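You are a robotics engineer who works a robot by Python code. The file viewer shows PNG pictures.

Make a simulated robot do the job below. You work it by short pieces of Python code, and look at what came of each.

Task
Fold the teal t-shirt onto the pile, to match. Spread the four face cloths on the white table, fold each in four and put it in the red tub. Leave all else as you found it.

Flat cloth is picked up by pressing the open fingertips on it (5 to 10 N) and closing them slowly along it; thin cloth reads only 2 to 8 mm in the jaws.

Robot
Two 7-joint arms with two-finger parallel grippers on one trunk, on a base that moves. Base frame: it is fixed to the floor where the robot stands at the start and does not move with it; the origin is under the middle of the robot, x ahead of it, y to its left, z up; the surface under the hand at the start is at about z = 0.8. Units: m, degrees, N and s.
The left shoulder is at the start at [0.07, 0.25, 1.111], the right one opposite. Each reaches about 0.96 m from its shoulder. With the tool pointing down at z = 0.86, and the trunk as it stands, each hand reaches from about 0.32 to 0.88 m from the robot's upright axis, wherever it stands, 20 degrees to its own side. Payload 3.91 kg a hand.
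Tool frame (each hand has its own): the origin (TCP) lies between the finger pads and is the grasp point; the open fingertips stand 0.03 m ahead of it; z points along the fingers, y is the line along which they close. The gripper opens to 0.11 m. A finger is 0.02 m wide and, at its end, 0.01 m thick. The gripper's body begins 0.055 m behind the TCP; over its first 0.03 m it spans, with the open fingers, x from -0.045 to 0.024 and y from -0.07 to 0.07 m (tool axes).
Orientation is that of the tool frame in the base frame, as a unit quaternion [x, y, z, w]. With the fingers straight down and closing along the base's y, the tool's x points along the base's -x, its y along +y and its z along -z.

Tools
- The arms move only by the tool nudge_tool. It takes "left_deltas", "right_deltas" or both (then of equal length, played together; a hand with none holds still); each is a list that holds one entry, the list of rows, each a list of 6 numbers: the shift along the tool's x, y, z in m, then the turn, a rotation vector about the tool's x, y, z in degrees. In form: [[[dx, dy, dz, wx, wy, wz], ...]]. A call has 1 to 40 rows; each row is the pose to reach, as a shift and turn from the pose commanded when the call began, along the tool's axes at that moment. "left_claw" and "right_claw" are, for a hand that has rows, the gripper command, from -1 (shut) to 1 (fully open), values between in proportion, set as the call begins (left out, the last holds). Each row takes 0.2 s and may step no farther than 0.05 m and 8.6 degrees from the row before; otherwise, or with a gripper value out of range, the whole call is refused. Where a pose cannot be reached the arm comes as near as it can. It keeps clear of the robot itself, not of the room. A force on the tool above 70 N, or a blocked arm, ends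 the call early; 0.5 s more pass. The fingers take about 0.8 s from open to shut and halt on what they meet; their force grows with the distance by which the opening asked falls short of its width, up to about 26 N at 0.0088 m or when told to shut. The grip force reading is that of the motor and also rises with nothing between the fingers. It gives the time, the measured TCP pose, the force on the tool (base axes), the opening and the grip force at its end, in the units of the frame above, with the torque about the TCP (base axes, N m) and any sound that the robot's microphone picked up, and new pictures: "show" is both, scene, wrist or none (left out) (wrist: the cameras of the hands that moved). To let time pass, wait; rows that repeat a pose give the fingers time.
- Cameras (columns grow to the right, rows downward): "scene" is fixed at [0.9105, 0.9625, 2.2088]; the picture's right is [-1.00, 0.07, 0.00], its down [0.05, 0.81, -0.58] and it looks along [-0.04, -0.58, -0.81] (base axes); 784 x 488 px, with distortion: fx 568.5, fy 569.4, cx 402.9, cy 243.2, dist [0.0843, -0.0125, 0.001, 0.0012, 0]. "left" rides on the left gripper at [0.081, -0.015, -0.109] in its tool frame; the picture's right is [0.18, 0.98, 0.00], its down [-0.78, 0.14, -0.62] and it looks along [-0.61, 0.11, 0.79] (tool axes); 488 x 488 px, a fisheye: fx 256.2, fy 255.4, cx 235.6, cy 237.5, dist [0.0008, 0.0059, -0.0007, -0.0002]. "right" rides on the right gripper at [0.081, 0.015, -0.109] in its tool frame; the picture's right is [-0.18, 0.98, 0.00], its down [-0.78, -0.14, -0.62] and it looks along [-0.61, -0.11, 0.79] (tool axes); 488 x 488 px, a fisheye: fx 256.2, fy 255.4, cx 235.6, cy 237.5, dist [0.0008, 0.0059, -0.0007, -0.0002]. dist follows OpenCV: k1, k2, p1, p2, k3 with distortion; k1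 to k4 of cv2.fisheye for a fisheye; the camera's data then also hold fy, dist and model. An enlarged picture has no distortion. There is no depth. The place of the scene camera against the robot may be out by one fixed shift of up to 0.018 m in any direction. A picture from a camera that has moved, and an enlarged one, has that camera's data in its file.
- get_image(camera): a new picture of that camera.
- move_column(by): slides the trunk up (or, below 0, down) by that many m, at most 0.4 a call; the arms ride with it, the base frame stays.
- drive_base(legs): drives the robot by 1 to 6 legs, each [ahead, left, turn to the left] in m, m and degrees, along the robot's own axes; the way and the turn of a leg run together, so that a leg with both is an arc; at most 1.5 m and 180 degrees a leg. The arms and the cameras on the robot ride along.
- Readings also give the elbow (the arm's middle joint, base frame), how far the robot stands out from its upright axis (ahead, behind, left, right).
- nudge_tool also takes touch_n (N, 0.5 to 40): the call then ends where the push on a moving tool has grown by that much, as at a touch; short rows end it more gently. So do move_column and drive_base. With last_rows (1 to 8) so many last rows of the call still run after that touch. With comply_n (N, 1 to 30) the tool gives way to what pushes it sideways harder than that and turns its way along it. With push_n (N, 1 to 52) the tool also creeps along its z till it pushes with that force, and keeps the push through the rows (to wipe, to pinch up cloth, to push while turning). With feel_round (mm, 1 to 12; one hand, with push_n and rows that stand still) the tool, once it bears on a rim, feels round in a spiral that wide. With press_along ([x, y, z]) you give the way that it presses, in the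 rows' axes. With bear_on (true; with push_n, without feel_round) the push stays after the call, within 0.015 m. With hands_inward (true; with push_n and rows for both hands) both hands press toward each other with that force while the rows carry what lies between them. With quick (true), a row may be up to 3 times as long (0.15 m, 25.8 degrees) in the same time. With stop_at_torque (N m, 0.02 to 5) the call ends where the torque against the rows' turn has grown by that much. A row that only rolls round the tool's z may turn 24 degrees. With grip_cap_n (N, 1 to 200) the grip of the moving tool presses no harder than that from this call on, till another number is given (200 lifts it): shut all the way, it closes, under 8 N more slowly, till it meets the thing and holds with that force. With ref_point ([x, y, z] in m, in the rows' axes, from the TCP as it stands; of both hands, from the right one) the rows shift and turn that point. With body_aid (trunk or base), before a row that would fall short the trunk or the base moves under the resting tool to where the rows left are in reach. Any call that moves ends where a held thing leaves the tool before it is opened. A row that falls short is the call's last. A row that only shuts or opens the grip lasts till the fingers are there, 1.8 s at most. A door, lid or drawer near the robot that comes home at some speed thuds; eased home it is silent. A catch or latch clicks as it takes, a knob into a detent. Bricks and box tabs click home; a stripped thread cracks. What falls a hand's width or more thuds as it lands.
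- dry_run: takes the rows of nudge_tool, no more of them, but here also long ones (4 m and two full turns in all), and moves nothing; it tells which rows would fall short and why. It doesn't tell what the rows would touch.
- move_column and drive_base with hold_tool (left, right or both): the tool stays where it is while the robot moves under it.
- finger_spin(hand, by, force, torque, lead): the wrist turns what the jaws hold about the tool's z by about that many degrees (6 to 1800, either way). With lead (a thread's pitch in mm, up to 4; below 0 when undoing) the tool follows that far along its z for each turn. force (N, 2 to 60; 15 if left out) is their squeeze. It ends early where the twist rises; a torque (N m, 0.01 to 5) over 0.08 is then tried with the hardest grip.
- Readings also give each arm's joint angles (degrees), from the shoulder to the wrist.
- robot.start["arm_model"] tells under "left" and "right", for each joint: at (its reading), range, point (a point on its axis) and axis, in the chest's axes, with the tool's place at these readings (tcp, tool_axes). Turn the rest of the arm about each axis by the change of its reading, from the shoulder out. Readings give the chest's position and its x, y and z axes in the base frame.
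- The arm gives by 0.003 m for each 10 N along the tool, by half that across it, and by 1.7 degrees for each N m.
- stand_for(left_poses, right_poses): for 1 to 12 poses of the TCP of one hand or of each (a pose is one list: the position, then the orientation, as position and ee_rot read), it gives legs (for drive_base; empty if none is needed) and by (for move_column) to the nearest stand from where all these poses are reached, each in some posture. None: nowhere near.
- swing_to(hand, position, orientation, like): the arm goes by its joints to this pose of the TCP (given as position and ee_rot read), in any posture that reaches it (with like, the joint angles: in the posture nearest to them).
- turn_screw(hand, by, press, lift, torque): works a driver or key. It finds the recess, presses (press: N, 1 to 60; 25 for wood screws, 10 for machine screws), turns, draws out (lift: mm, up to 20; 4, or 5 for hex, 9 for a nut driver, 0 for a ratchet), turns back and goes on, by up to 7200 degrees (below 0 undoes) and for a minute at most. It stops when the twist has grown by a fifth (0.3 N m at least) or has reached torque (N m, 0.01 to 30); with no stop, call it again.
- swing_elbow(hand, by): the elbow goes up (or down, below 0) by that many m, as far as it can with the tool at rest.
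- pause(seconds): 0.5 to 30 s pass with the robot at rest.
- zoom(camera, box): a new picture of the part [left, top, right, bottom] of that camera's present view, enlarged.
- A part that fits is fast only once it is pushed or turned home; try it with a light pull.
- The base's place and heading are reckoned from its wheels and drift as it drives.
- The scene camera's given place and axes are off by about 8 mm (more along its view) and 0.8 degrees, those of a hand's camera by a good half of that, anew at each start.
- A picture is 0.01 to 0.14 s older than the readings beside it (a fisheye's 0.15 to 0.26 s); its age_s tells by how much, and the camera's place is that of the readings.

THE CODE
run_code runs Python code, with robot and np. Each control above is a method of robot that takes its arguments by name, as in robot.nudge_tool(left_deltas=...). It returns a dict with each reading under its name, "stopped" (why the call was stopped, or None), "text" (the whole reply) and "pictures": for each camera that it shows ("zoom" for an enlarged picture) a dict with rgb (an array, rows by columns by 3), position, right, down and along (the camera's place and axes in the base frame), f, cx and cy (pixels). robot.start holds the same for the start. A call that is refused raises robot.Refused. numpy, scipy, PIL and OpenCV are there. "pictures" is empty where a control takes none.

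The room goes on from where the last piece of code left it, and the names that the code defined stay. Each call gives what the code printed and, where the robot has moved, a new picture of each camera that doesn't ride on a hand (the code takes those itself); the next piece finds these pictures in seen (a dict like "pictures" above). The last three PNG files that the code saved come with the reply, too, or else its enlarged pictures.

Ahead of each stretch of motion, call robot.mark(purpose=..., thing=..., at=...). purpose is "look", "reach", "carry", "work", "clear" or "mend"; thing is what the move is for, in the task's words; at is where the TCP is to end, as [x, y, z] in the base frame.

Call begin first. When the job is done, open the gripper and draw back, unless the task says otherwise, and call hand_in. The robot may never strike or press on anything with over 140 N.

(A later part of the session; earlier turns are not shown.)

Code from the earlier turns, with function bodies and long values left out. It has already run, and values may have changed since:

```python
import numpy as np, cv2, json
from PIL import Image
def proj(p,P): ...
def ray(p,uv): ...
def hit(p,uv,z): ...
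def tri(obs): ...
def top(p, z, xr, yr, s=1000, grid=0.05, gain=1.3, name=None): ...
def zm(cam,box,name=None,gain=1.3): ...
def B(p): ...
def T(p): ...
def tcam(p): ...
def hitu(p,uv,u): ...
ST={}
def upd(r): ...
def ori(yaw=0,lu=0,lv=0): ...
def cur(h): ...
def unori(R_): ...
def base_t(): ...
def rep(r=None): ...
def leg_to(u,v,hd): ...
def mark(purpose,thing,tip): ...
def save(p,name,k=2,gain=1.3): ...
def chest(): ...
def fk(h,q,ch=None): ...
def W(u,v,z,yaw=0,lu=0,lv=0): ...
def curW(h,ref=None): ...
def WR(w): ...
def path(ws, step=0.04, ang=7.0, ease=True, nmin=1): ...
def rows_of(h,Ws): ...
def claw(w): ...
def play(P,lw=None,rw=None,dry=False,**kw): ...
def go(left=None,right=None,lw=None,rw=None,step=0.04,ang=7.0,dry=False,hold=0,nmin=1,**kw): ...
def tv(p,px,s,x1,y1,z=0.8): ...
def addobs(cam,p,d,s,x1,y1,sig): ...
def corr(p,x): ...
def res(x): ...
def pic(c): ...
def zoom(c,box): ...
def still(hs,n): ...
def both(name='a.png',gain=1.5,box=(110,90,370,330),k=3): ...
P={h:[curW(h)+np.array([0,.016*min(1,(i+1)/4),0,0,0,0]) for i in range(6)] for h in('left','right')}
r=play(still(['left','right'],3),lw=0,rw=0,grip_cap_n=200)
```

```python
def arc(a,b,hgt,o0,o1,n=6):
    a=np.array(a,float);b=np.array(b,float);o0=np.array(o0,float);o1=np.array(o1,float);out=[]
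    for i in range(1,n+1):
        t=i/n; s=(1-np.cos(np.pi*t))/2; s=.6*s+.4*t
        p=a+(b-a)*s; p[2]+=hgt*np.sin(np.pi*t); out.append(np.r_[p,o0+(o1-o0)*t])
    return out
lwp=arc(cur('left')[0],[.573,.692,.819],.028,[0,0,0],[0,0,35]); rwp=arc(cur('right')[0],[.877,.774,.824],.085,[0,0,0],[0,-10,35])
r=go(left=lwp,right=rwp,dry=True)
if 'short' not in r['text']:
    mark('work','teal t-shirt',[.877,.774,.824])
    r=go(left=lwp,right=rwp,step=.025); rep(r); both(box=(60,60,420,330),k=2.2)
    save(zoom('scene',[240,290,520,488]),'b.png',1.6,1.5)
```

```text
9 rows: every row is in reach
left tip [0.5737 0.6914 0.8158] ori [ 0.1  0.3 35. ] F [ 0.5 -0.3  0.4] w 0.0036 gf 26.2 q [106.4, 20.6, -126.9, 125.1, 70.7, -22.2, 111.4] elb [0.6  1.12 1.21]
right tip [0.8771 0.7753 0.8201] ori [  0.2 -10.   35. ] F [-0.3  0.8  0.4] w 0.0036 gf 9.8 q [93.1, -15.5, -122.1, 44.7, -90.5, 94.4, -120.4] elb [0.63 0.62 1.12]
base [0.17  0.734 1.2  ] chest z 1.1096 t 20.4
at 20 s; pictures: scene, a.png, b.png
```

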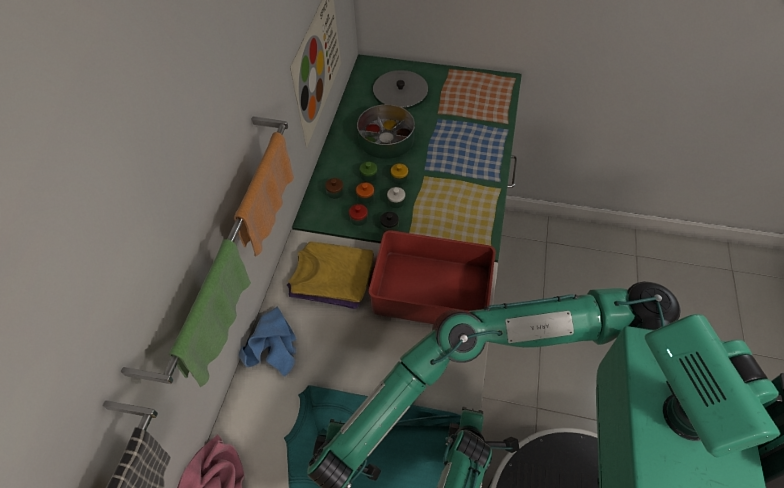

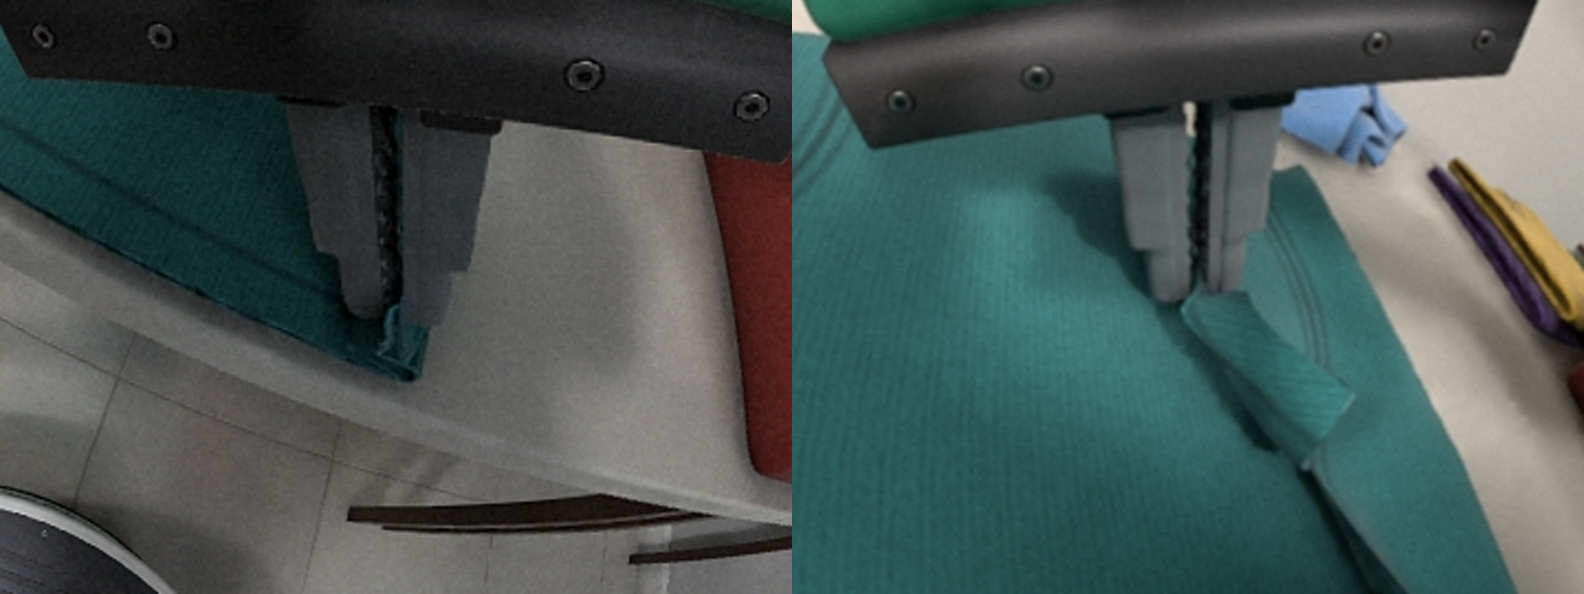

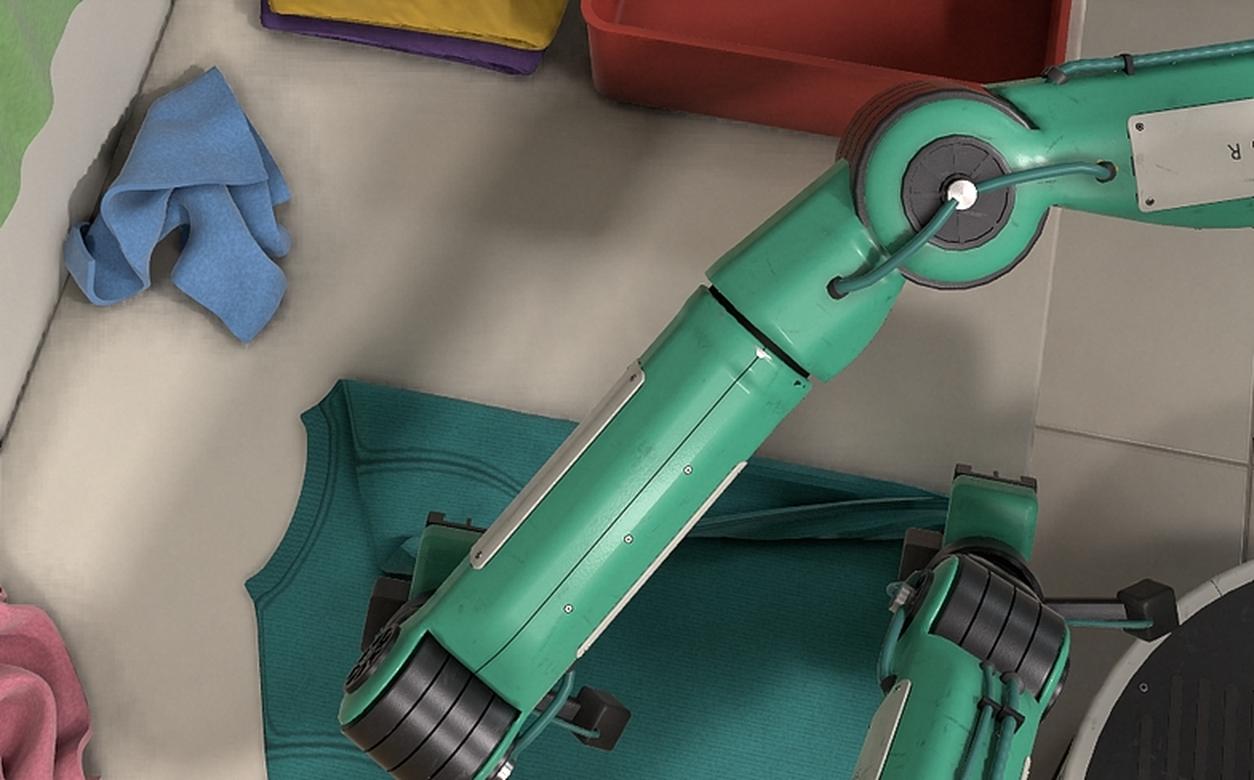

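```python
def stop(name='a.png',z=0.806,xr=(0.5,1.2),yr=(0.38,0.98),s=1500,box=(180,280,520,488),gain=1.5,grid=.05):
    p=zoom('scene',box); top(p,z,xr,yr,s=s,name=name,gain=gain,grid=grid); return p
stop()
top(pic('right'),0.808,(0.5,1.2),(0.38,0.98),s=1500,name='b.png')
top(pic('left'),0.806,(0.5,.8),(0.55,0.85),s=2500,name='c.png',gain=2,grid=.02)
```

```text
at 20 s; pictures: a.png, b.png, c.png
```

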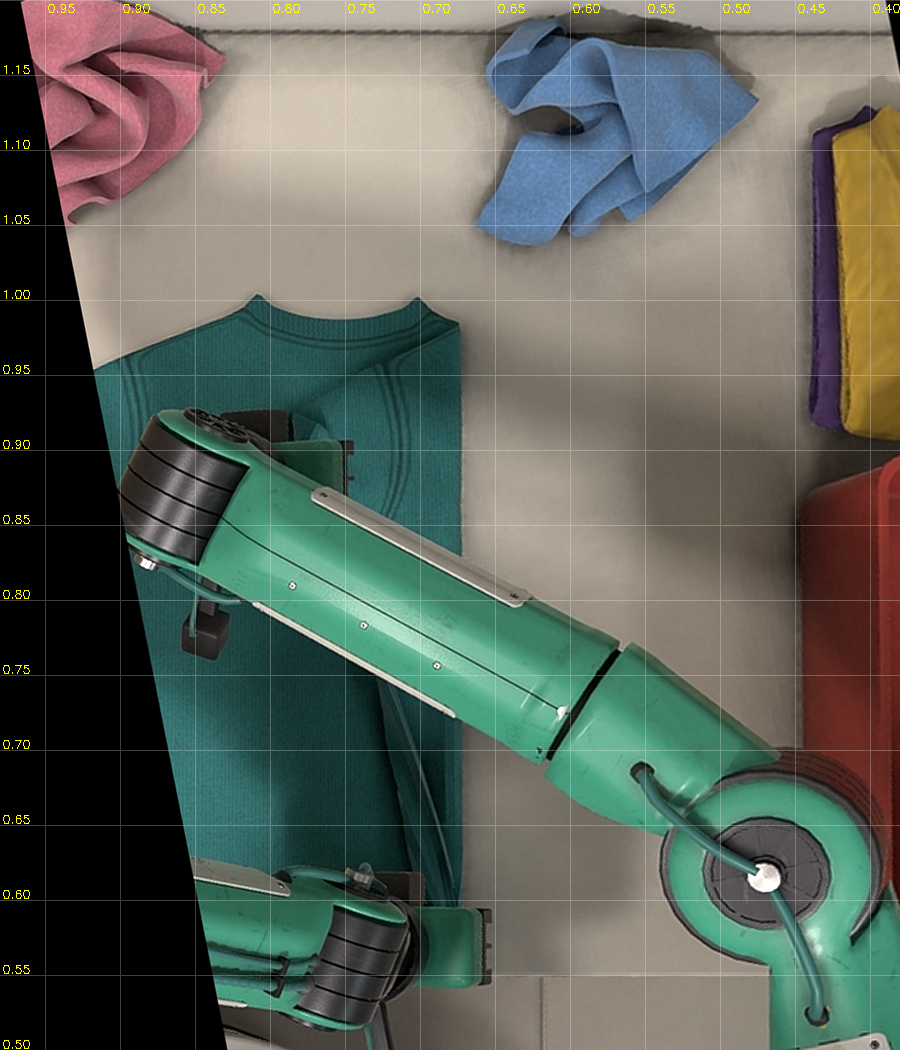

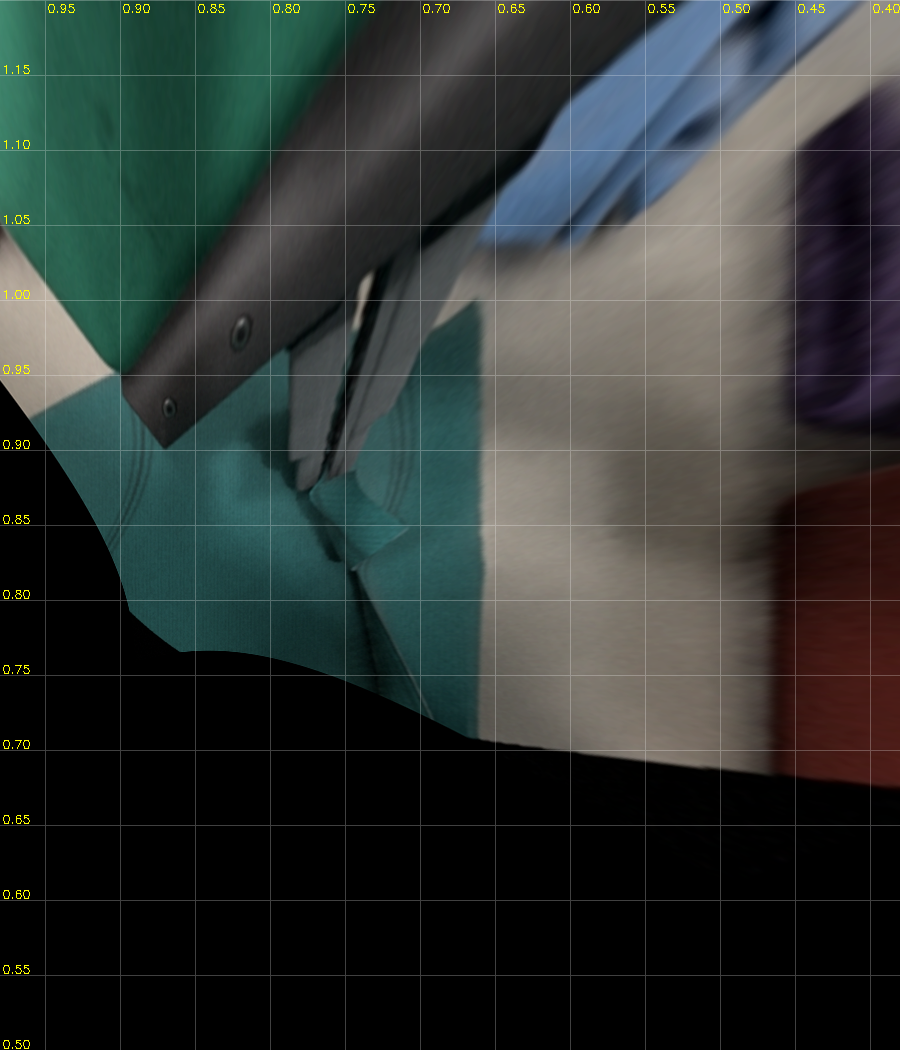

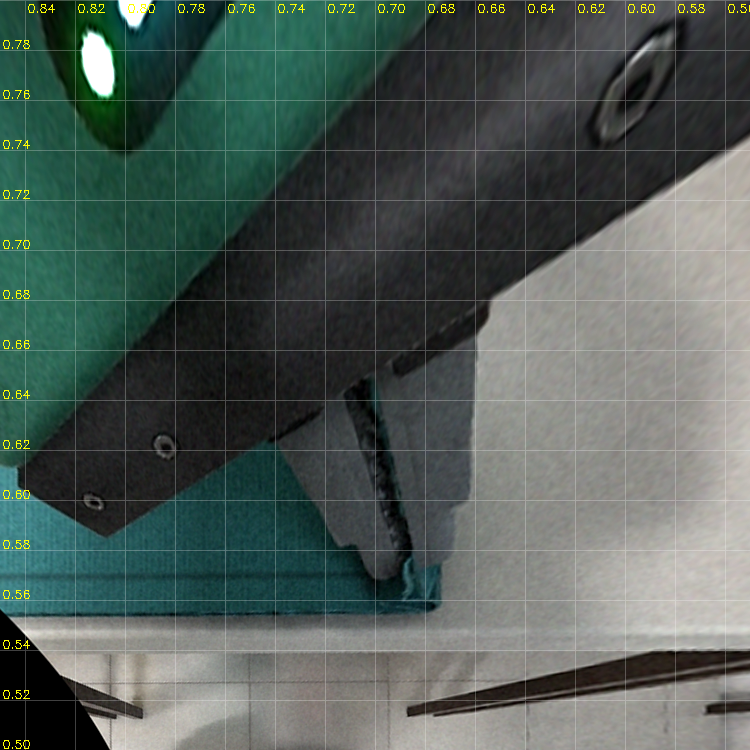

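```python
mark('clear','teal t-shirt',[.86,.85,.87])
P=path({'left':[W(.573,.72,.817,0,0,25),W(.573,.755,.818,0,0,15),W(.573,.80,.88,0,0,8)],'right':[W(.877,.805,.821,0,-10,25),W(.877,.845,.822,0,-12,15),W(.84,.85,.89,0,-14,8)]},step=.02)
for h in P: P[h]=[curW(h)+[0,0,.002,0,0,0]]*2+P[h]
r=play(P,lw=.018,rw=.018); rep(r); both(box=(60,60,420,330),k=2.2)
p=stop('b.png')
```

```text
left tip [0.5716 0.8002 0.8793] ori [0.1 0.  8.2] F [ 0.  -0.2  0.2] w 0.0176 gf 0.0 q [123.5, 23.0, -126.7, 129.4, 102.6, -46.9, 91.3] elb [0.55 1.14 1.31]
right tip [0.8398 0.8477 0.8888] ori [ -0.2 -13.7   8.4] F [-0.   0.4  0.3] w 0.0176 gf 0.1 q [101.5, -4.7, -109.2, 67.3, -87.3, 79.8, -107.3] elb [0.64 0.55 1.18]
base [0.17  0.734 1.2  ] chest z 1.111 t 23.7
at 24 s; pictures: scene, a.png, b.png
```

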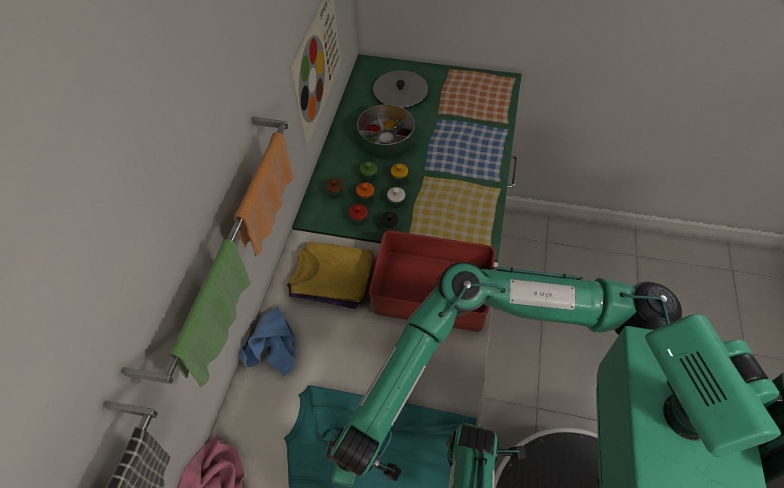

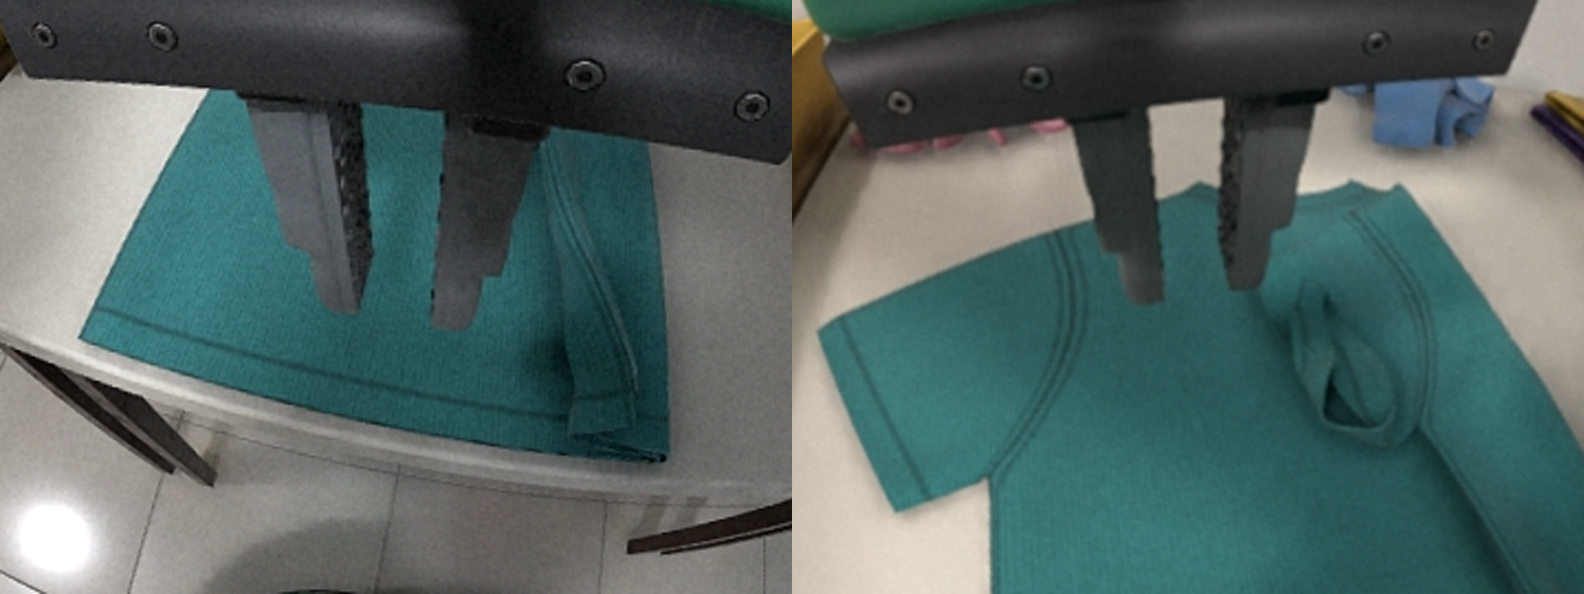

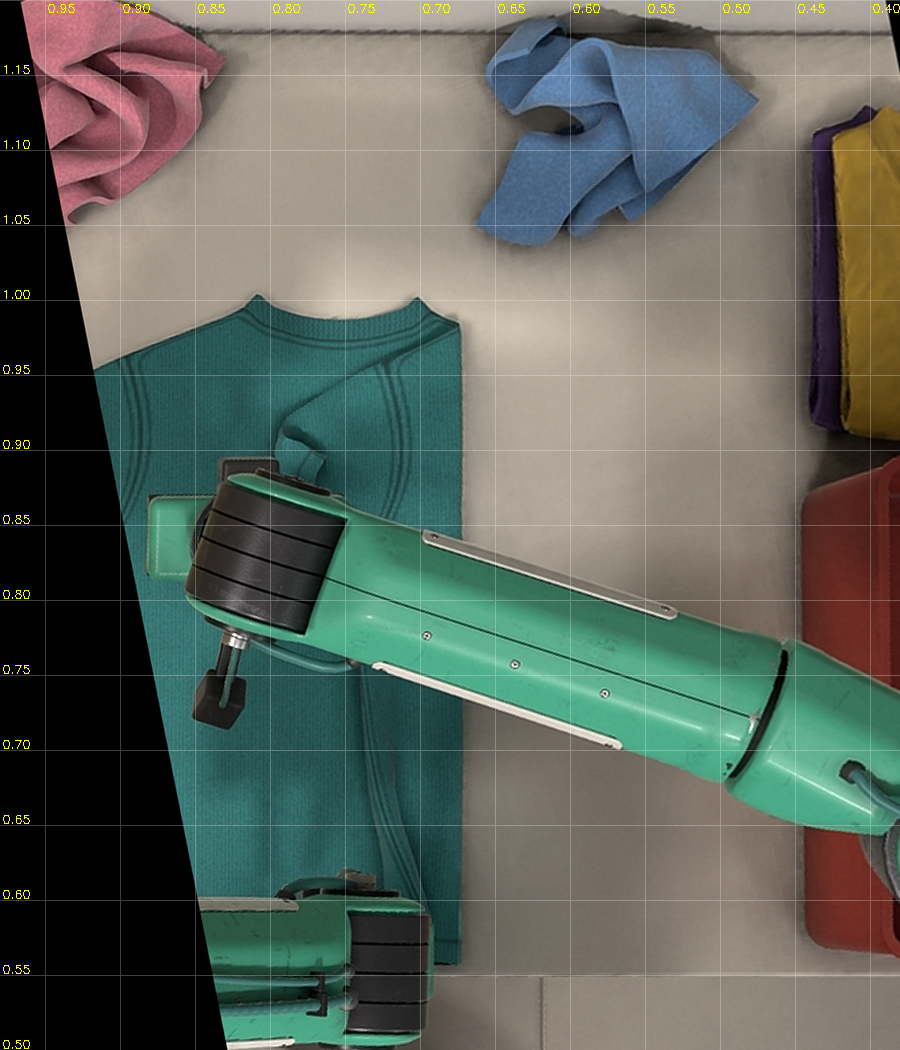

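```python
def look(c,P,half=60,name=None,gain=1.6,flip=True):
    p=pic(c); uv=proj(p,P); H,Wd=p['rgb'].shape[:2]
    x0=int(np.clip(uv[0]-half,0,Wd-2*half)); y0=int(np.clip(uv[1]-half,0,H-2*half))
    z=zoom(c,[x0,y0,x0+2*half,y0+2*half])
    if name: save(z,name,2,gain)
    return z
zl=look('left',[.59,.72,.81],60,'a.png'); zr=look('right',[.86,.77,.81],60,'b.png')
a=top(pic('left'),0.812,(0.52,.8),(0.62,0.87),s=2500,gain=1.8,grid=.02);b=top(pic('right'),0.812,(0.72,1.0),(0.62,0.87),s=2500,gain=1.5,grid=.02)
Image.fromarray(np.hstack([a,b])).save('c.png')
```

```text
at 24 s; pictures: a.png, b.png, c.png
```

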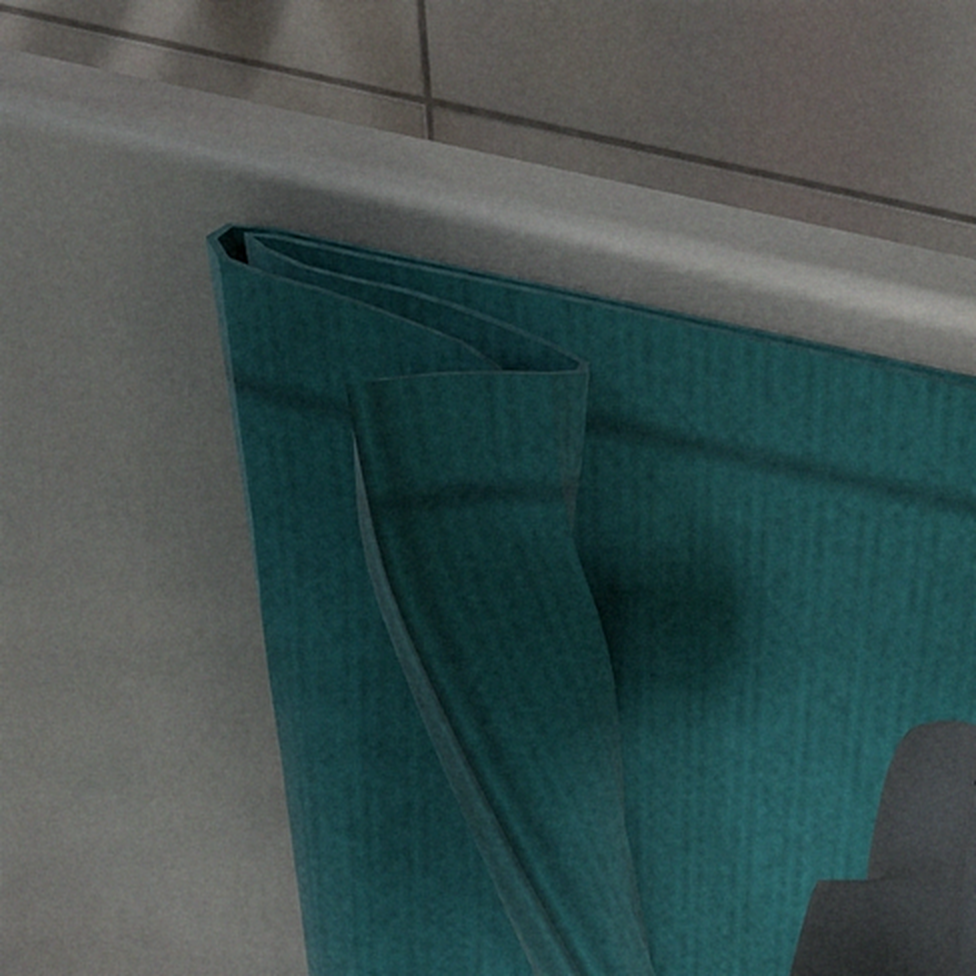

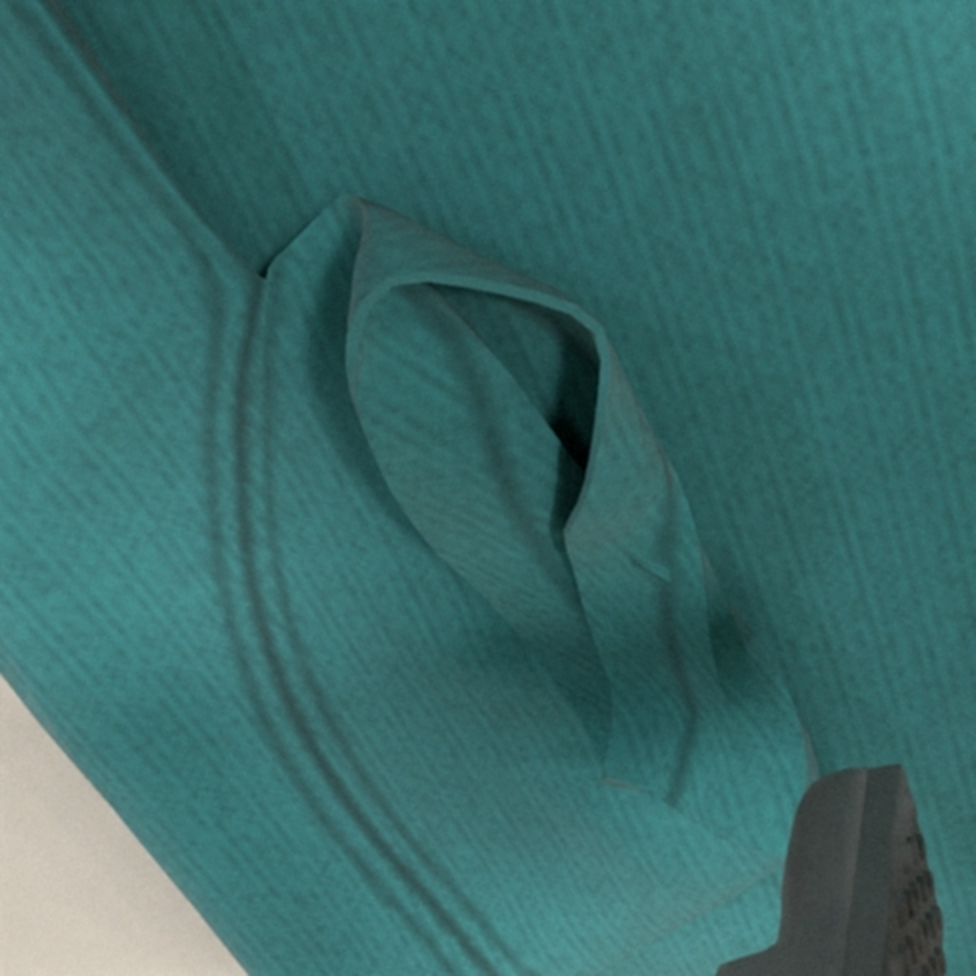

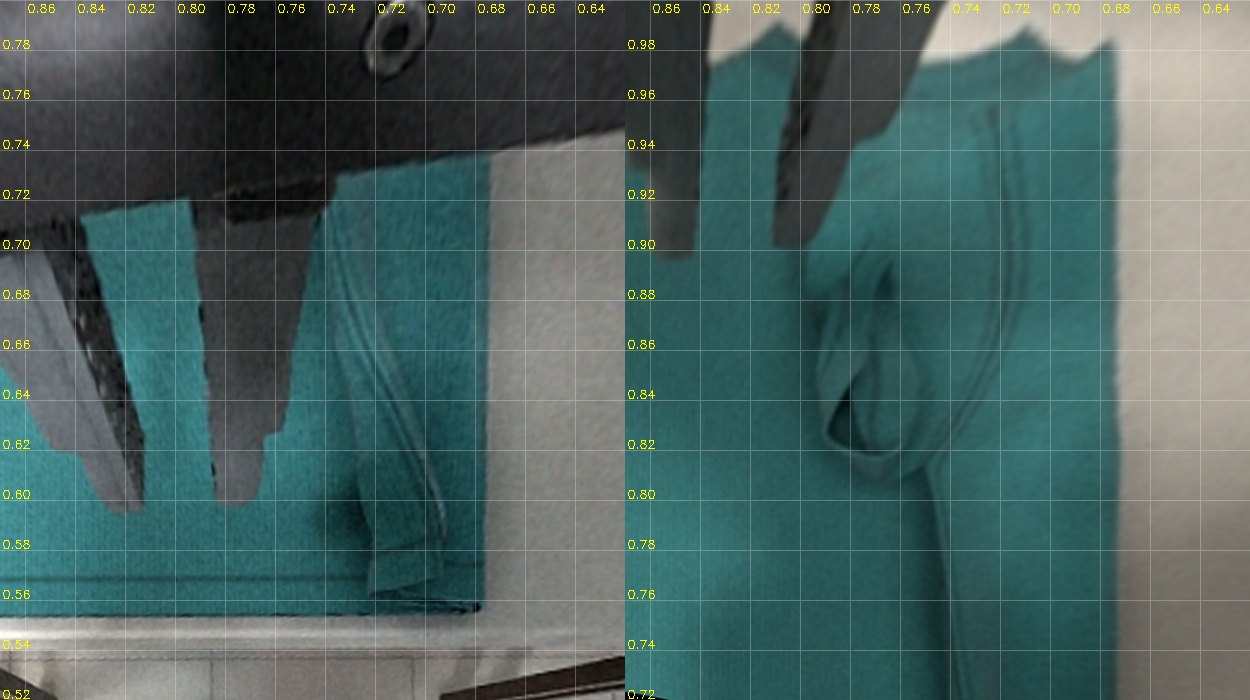

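```python
mark('mend','teal t-shirt',[.86,.84,.812])
r=go(left=[W(.58,.69,.86),W(.58,.672,.825),W(.58,.678,.809)],right=[W(.86,.745,.87,0,-10,0),W(.86,.728,.83,0,-10,0),W(.86,.735,.814,0,-10,0)],lw=0.0,rw=0.0,step=.035)
rep(r)
r=go(left=[W(.58,.72,.8075),W(.58,.765,.807),W(.58,.80,.87)],right=[W(.86,.785,.813,0,-11,0),W(.86,.84,.8125,0,-12,0),W(.84,.86,.88,0,-14,0)],step=.018)
rep(r); both(box=(60,60,420,330),k=2.2)
a=top(pic('left'),0.808,(0.52,.8),(0.62,0.87),s=2500,gain=1.8,grid=.02);b=top(pic('right'),0.808,(0.72,1.0),(0.62,0.87),s=2500,gain=1.5,grid=.02)
Image.fromarray(np.hstack([a,b])).save('c.png')
```

```text
left tip [0.5813 0.6783 0.8092] ori [-0.4 -0.2 -0.1] F [ 0.  -0.1  0.2] w 0.0 gf 20.2 q [114.9, -2.5, -124.7, 111.6, 104.2, -49.7, 99.4] elb [0.6  0.96 1.27]
right tip [0.8615 0.7356 0.8141] ori [  0.5 -10.3  -0.3] F [0.2 0.3 0.1] w 0.0 gf 20.5 q [95.6, 12.7, -110.6, 77.4, -90.0, 67.8, -113.5] elb [0.64 0.43 1.14]
base [0.17  0.734 1.2  ] chest z 1.1101 t 26.3
left tip [0.5793 0.8005 0.8704] ori [ 0.  -0.1 -0.1] F [ 0.1 -0.1  0.1] w 0.0 gf 20.4 q [124.9, 15.8, -128.3, 125.8, 106.1, -50.7, 91.4] elb [0.56 1.09 1.32]
right tip [0.8396 0.86   0.88  ] ori [ -0.2 -13.6   0.3] F [0.2 0.6 0.1] w 0.0 gf 20.2 q [99.8, -1.5, -107.0, 70.4, -88.4, 73.2, -106.3] elb [0.64 0.53 1.17]
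base [0.17  0.734 1.2  ] chest z 1.1099 t 29.6
at 30 s; pictures: scene, a.png, c.png
```

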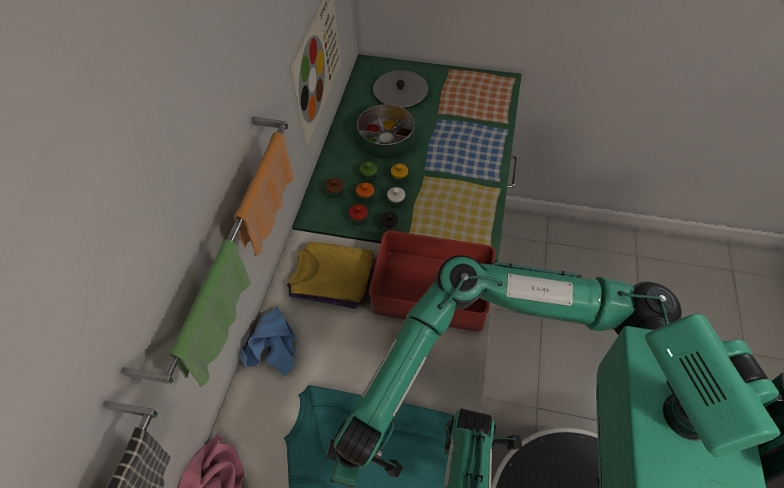

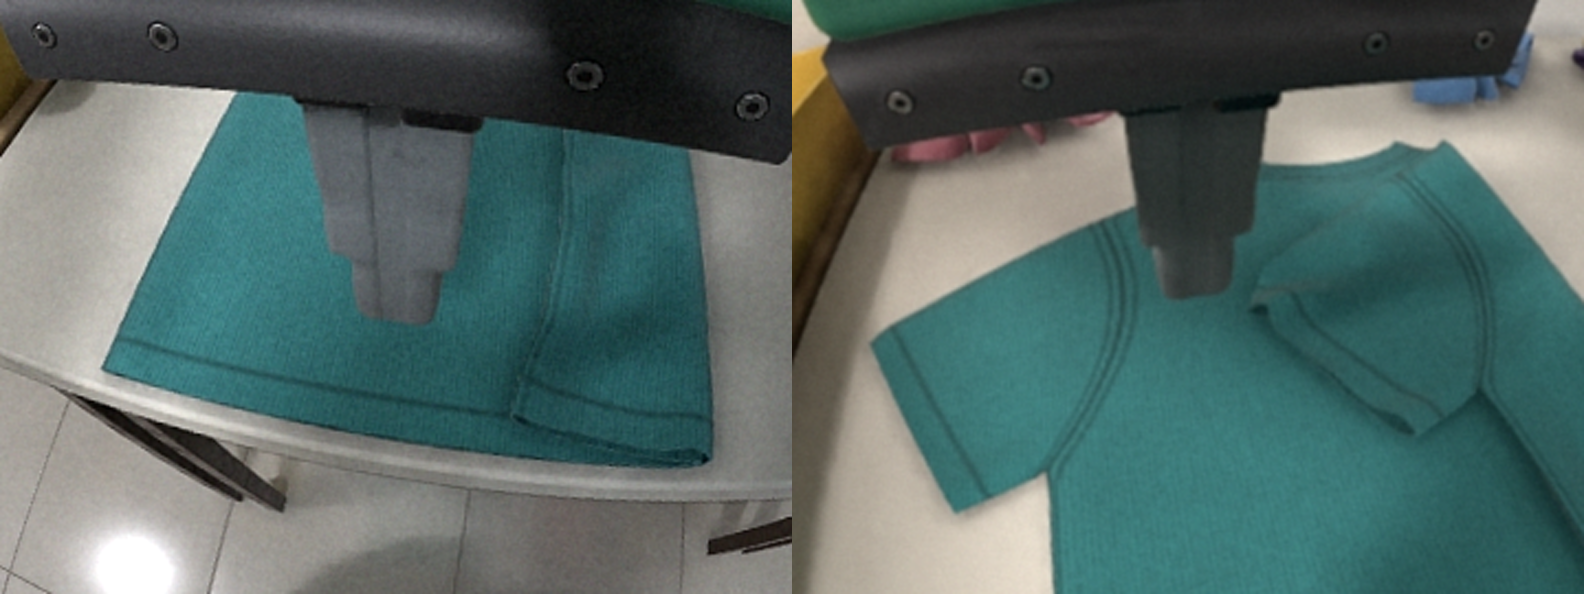

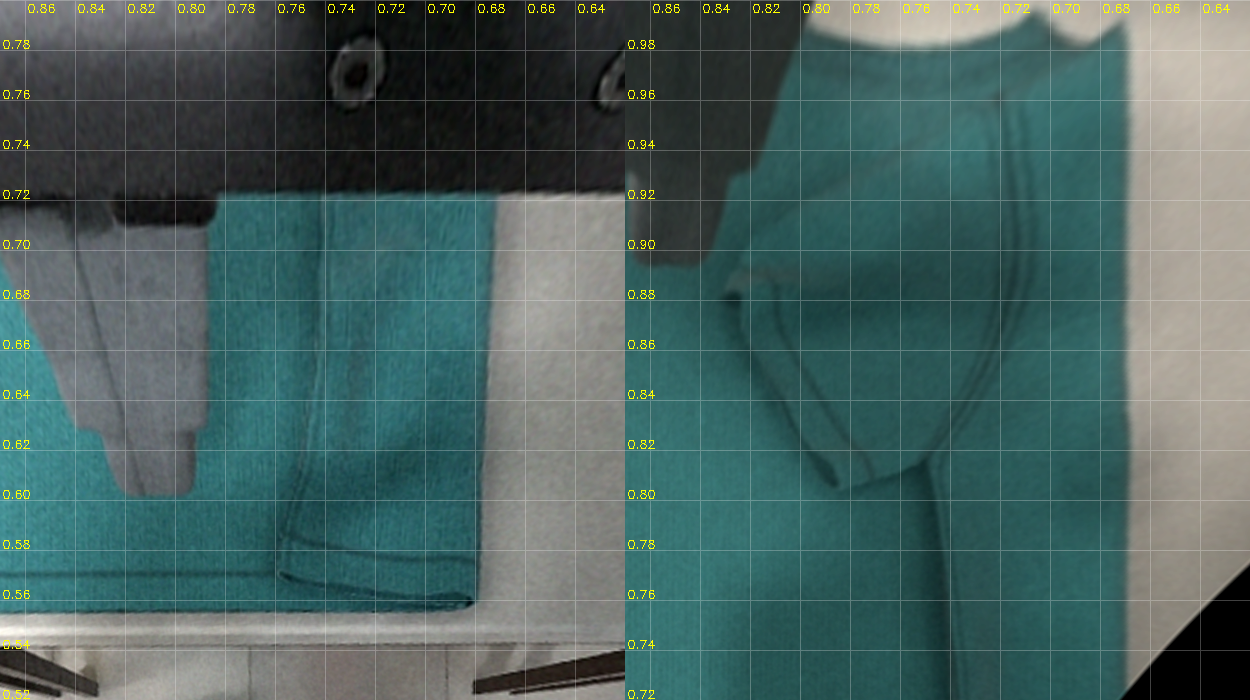

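```python
lwp=[W(.60,.93,.90),W(.72,1.0,.90),W(.85,.985,.88),W(.875,.982,.85)]
rwp=[W(.80,.74,.90,0,-8,0),W(.64,.72,.90),W(.575,.85,.88),W(.572,.897,.85)]
r=go(left=lwp,right=rwp,dry=True)
r2=go(left=lwp+[W(.875,.97,.803)]+arc([.875,.965,.803],[.875,.747,.82],.085,[0,0,0],[0,-10,-20])+[W(.875,.68,.818,0,-12,0)],right=rwp+[W(.572,.89,.803)]+arc([.572,.88,.803],[.572,.833,.817],.028,[0,0,0],[0,0,-20])+[W(.575,.76,.81)],dry=True)
if 'short' not in r['text']:
    mark('reach','teal t-shirt',[.875,.982,.803])
    r=go(left=lwp,right=rwp,lw=.038,rw=.038); rep(r)
    a=top(pic('left'),0.805,(0.75,1.03),(0.85,1.1),s=2500,gain=1.8,grid=.02);b=top(pic('right'),0.805,(0.5,.78),(0.75,1.0),s=2500,gain=1.5,grid=.02)
    Image.fromarray(np.hstack([a,b])).save('c.png')
```

```text
14 rows: every row is in reach
26 rows: every row is in reach
left tip [0.8743 0.9822 0.8489] ori [ 0.  0. -0.] F [0.  0.2 0.3] w 0.0381 gf 0.0 q [103.7, 30.1, -120.0, 75.2, 108.0, -71.3, 37.8] elb [0.58 1.18 1.18]
right tip [0.5722 0.8976 0.849 ] ori [-0.1 -0.4 -0.3] F [-0.2 -0.  -0.1] w 0.0381 gf 0.1 q [101.0, -4.6, -105.2, 101.6, -82.7, 72.1, -74.9] elb [0.64 0.55 1.18]
base [0.17  0.734 1.2  ] chest z 1.1101 t 33.6
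at 34 s; pictures: scene, c.png
```

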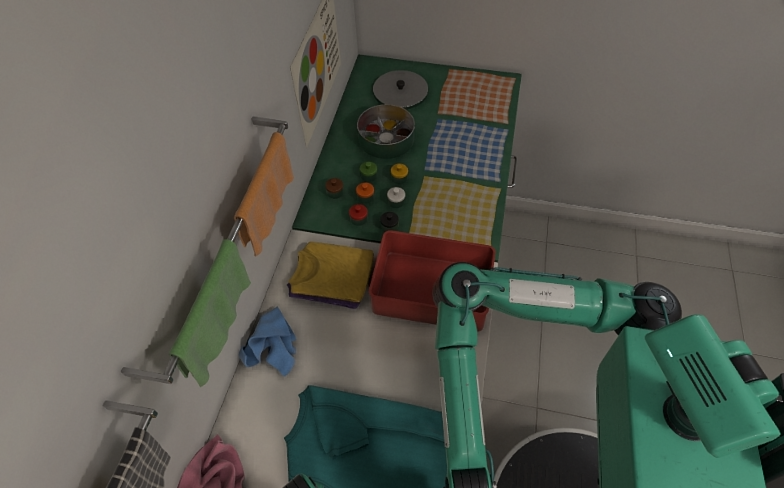

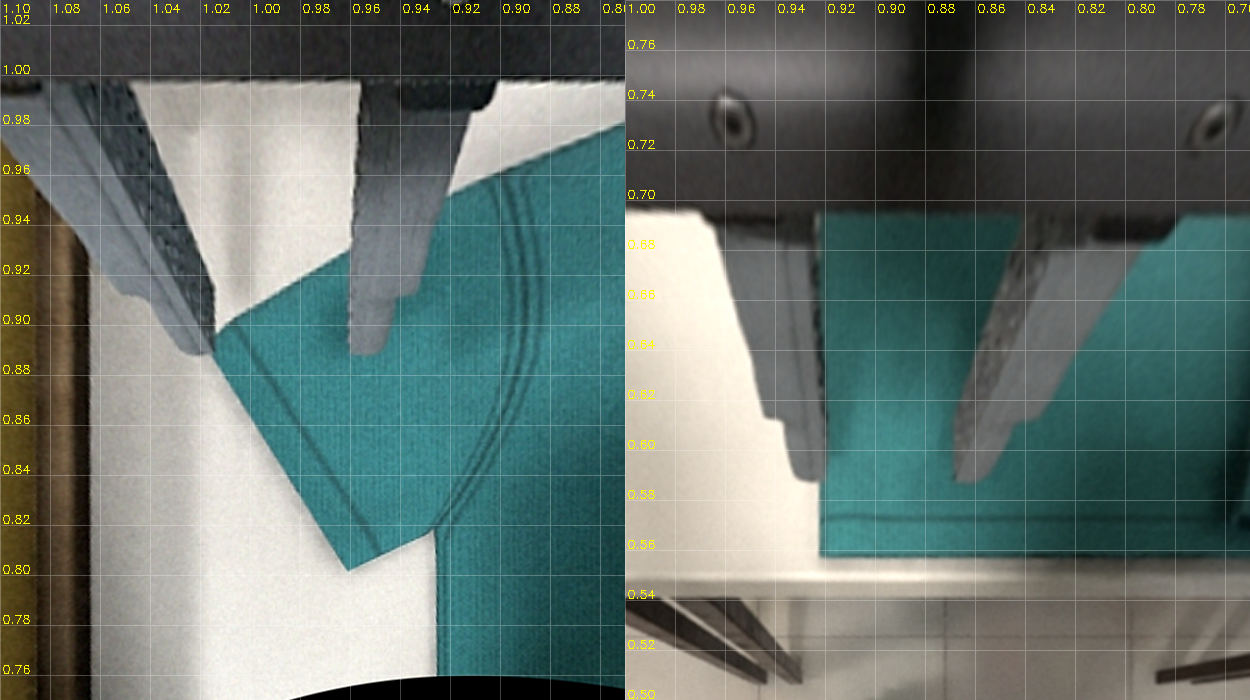

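```python
def press(hs,f=7,n=5):
    r=play(still(hs,n),push_n=f)
    for k in range(3):
        lo=[h for h in hs if -np.dot(T(ST[h+'_wrist_force']),cur(h)[1].apply([0,0,1]))<f*.6]
        if not lo: break
        r=play(still(lo,3),push_n=f)
    return r
def pinch(sh,f=7,n=7):
    # sh: hand -> horizontal shift while the fingers close
    hs=list(sh); kw={('lw' if h=='left' else 'rw'):0 for h in hs}
    P={h:[curW(h)+np.r_[np.array(sh[h])*(i+1)/n,0,0,0,0] for i in range(n)] for h in hs}
    r=play(P,push_n=f,grip_cap_n=7,**kw)
    r=play(still(hs,3),grip_cap_n=200,**kw)
    return r
r=go(left=[W(.875,.981,.809)],right=[W(.573,.898,.810)],step=.03)
r=press(['left','right']); rep(r); M0={h:cur(h)[0] for h in('left','right')}
mark('work','teal t-shirt',[.875,.965,.803])
r=pinch({'left':[0,-.015],'right':[0,-.015]}); rep(r); both()
```

```text
left tip [0.8749 0.981  0.7995] ori [ 0.  -0.1 -0.1] F [-1.1  1.6  8.2] w 0.0381 gf 0.4 q [99.5, 28.9, -121.3, 73.5, 106.3, -67.2, 37.9] elb [0.59 1.17 1.16]
right tip [0.573  0.8977 0.8035] ori [-0.1  0.  -0. ] F [0.8 0.6 6.1] w 0.0378 gf 0.0 q [97.1, -5.7, -108.9, 99.8, -86.3, 69.5, -74.9] elb [0.64 0.56 1.15]
base [0.17  0.734 1.2  ] chest z 1.1106 t 35.8
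left tip [0.8752 0.9656 0.7993] ori [-0.1 -0.   0.2] F [0.8 1.  7.7] w 0.0034 gf 25.9 q [99.0, 27.7, -120.5, 73.2, 106.3, -67.5, 38.9] elb [0.59 1.17 1.16]
right tip [0.5732 0.8828 0.8033] ori [ 0.  -0.   0.2] F [0.2 0.7 7.4] w 0.0039 gf 26.6 q [97.4, -3.9, -109.3, 101.9, -86.7, 69.4, -74.7] elb [0.64 0.54 1.15]
base [0.17  0.734 1.2  ] chest z 1.1104 t 38.5
at 39 s; pictures: scene, a.png
```

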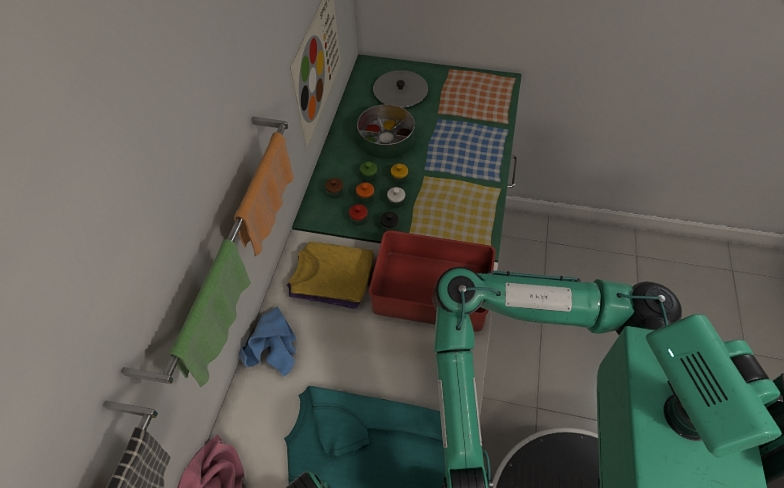

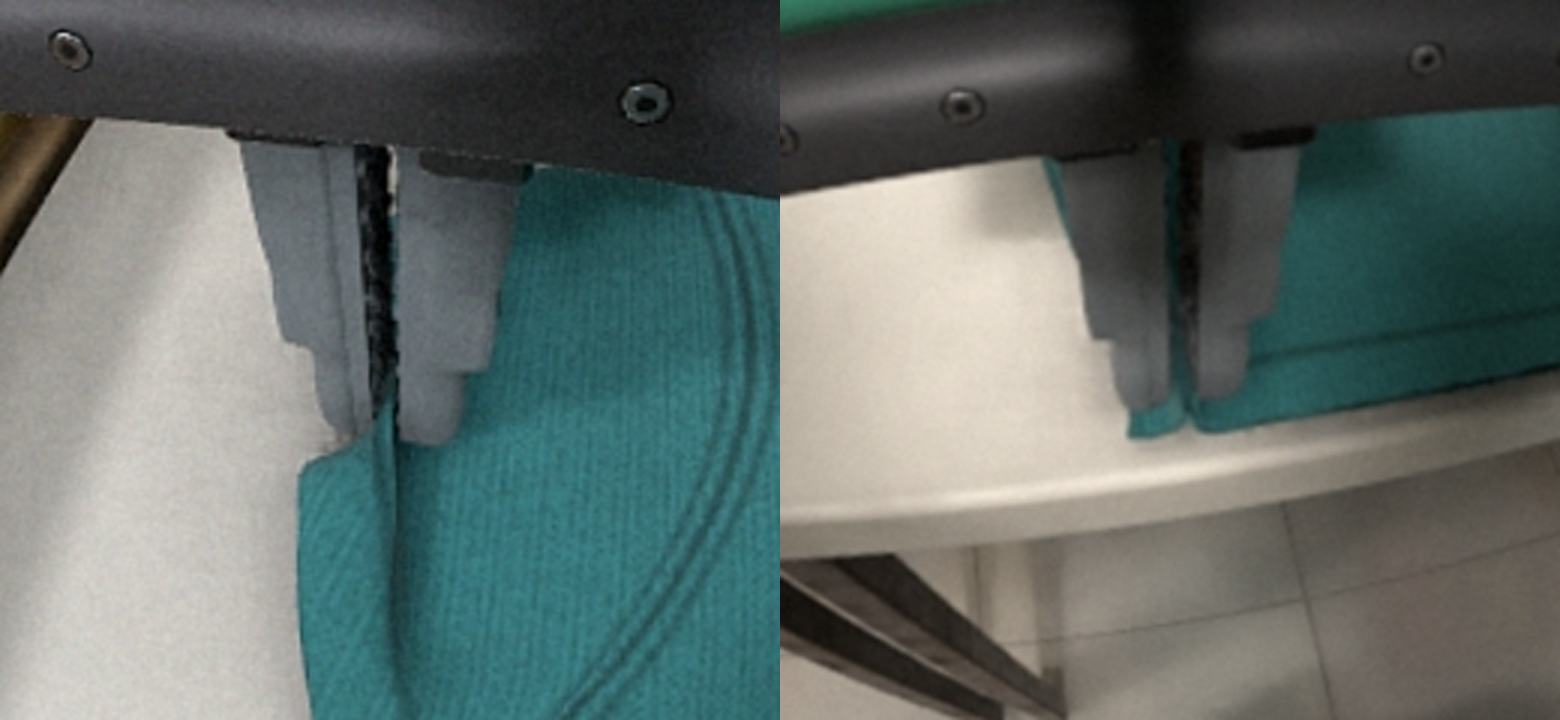

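```python
mark('work','teal t-shirt',[.875,.744,.82])
r=go(left=arc(cur('left')[0],[.875,.744,.822],.085,[0,0,0],[0,-10,-20]),right=arc(cur('right')[0],[.573,.828,.818],.028,[0,0,0],[0,0,-20]),step=.025)
rep(r); both(box=(60,60,420,330),k=2.2)
a=top(pic('left'),0.807,(0.72,1.02),(0.64,0.9),s=2500,gain=1.8,grid=.02);b=top(pic('right'),0.807,(0.5,.8),(0.64,.9),s=2500,gain=1.5,grid=.02)
Image.fromarray(np.hstack([a,b])).save('c.png')
```

```text
left tip [0.8751 0.7442 0.8178] ori [  0.1  -9.9 -20. ] F [-0.6  0.6  0.4] w 0.0034 gf 25.8 q [100.4, -5.3, -124.5, 61.7, 98.2, -77.4, 63.0] elb [0.63 0.94 1.17]
right tip [0.5731 0.8277 0.8151] ori [  0.1   0.  -20.3] F [ 0.9 -0.3  0.4] w 0.0039 gf 25.6 q [94.2, 16.0, -108.3, 119.3, -101.4, 53.7, -72.6] elb [0.64 0.4  1.13]
base [0.17  0.734 1.2  ] chest z 1.1099 t 42.7
at 43 s; pictures: scene, a.png, c.png
```

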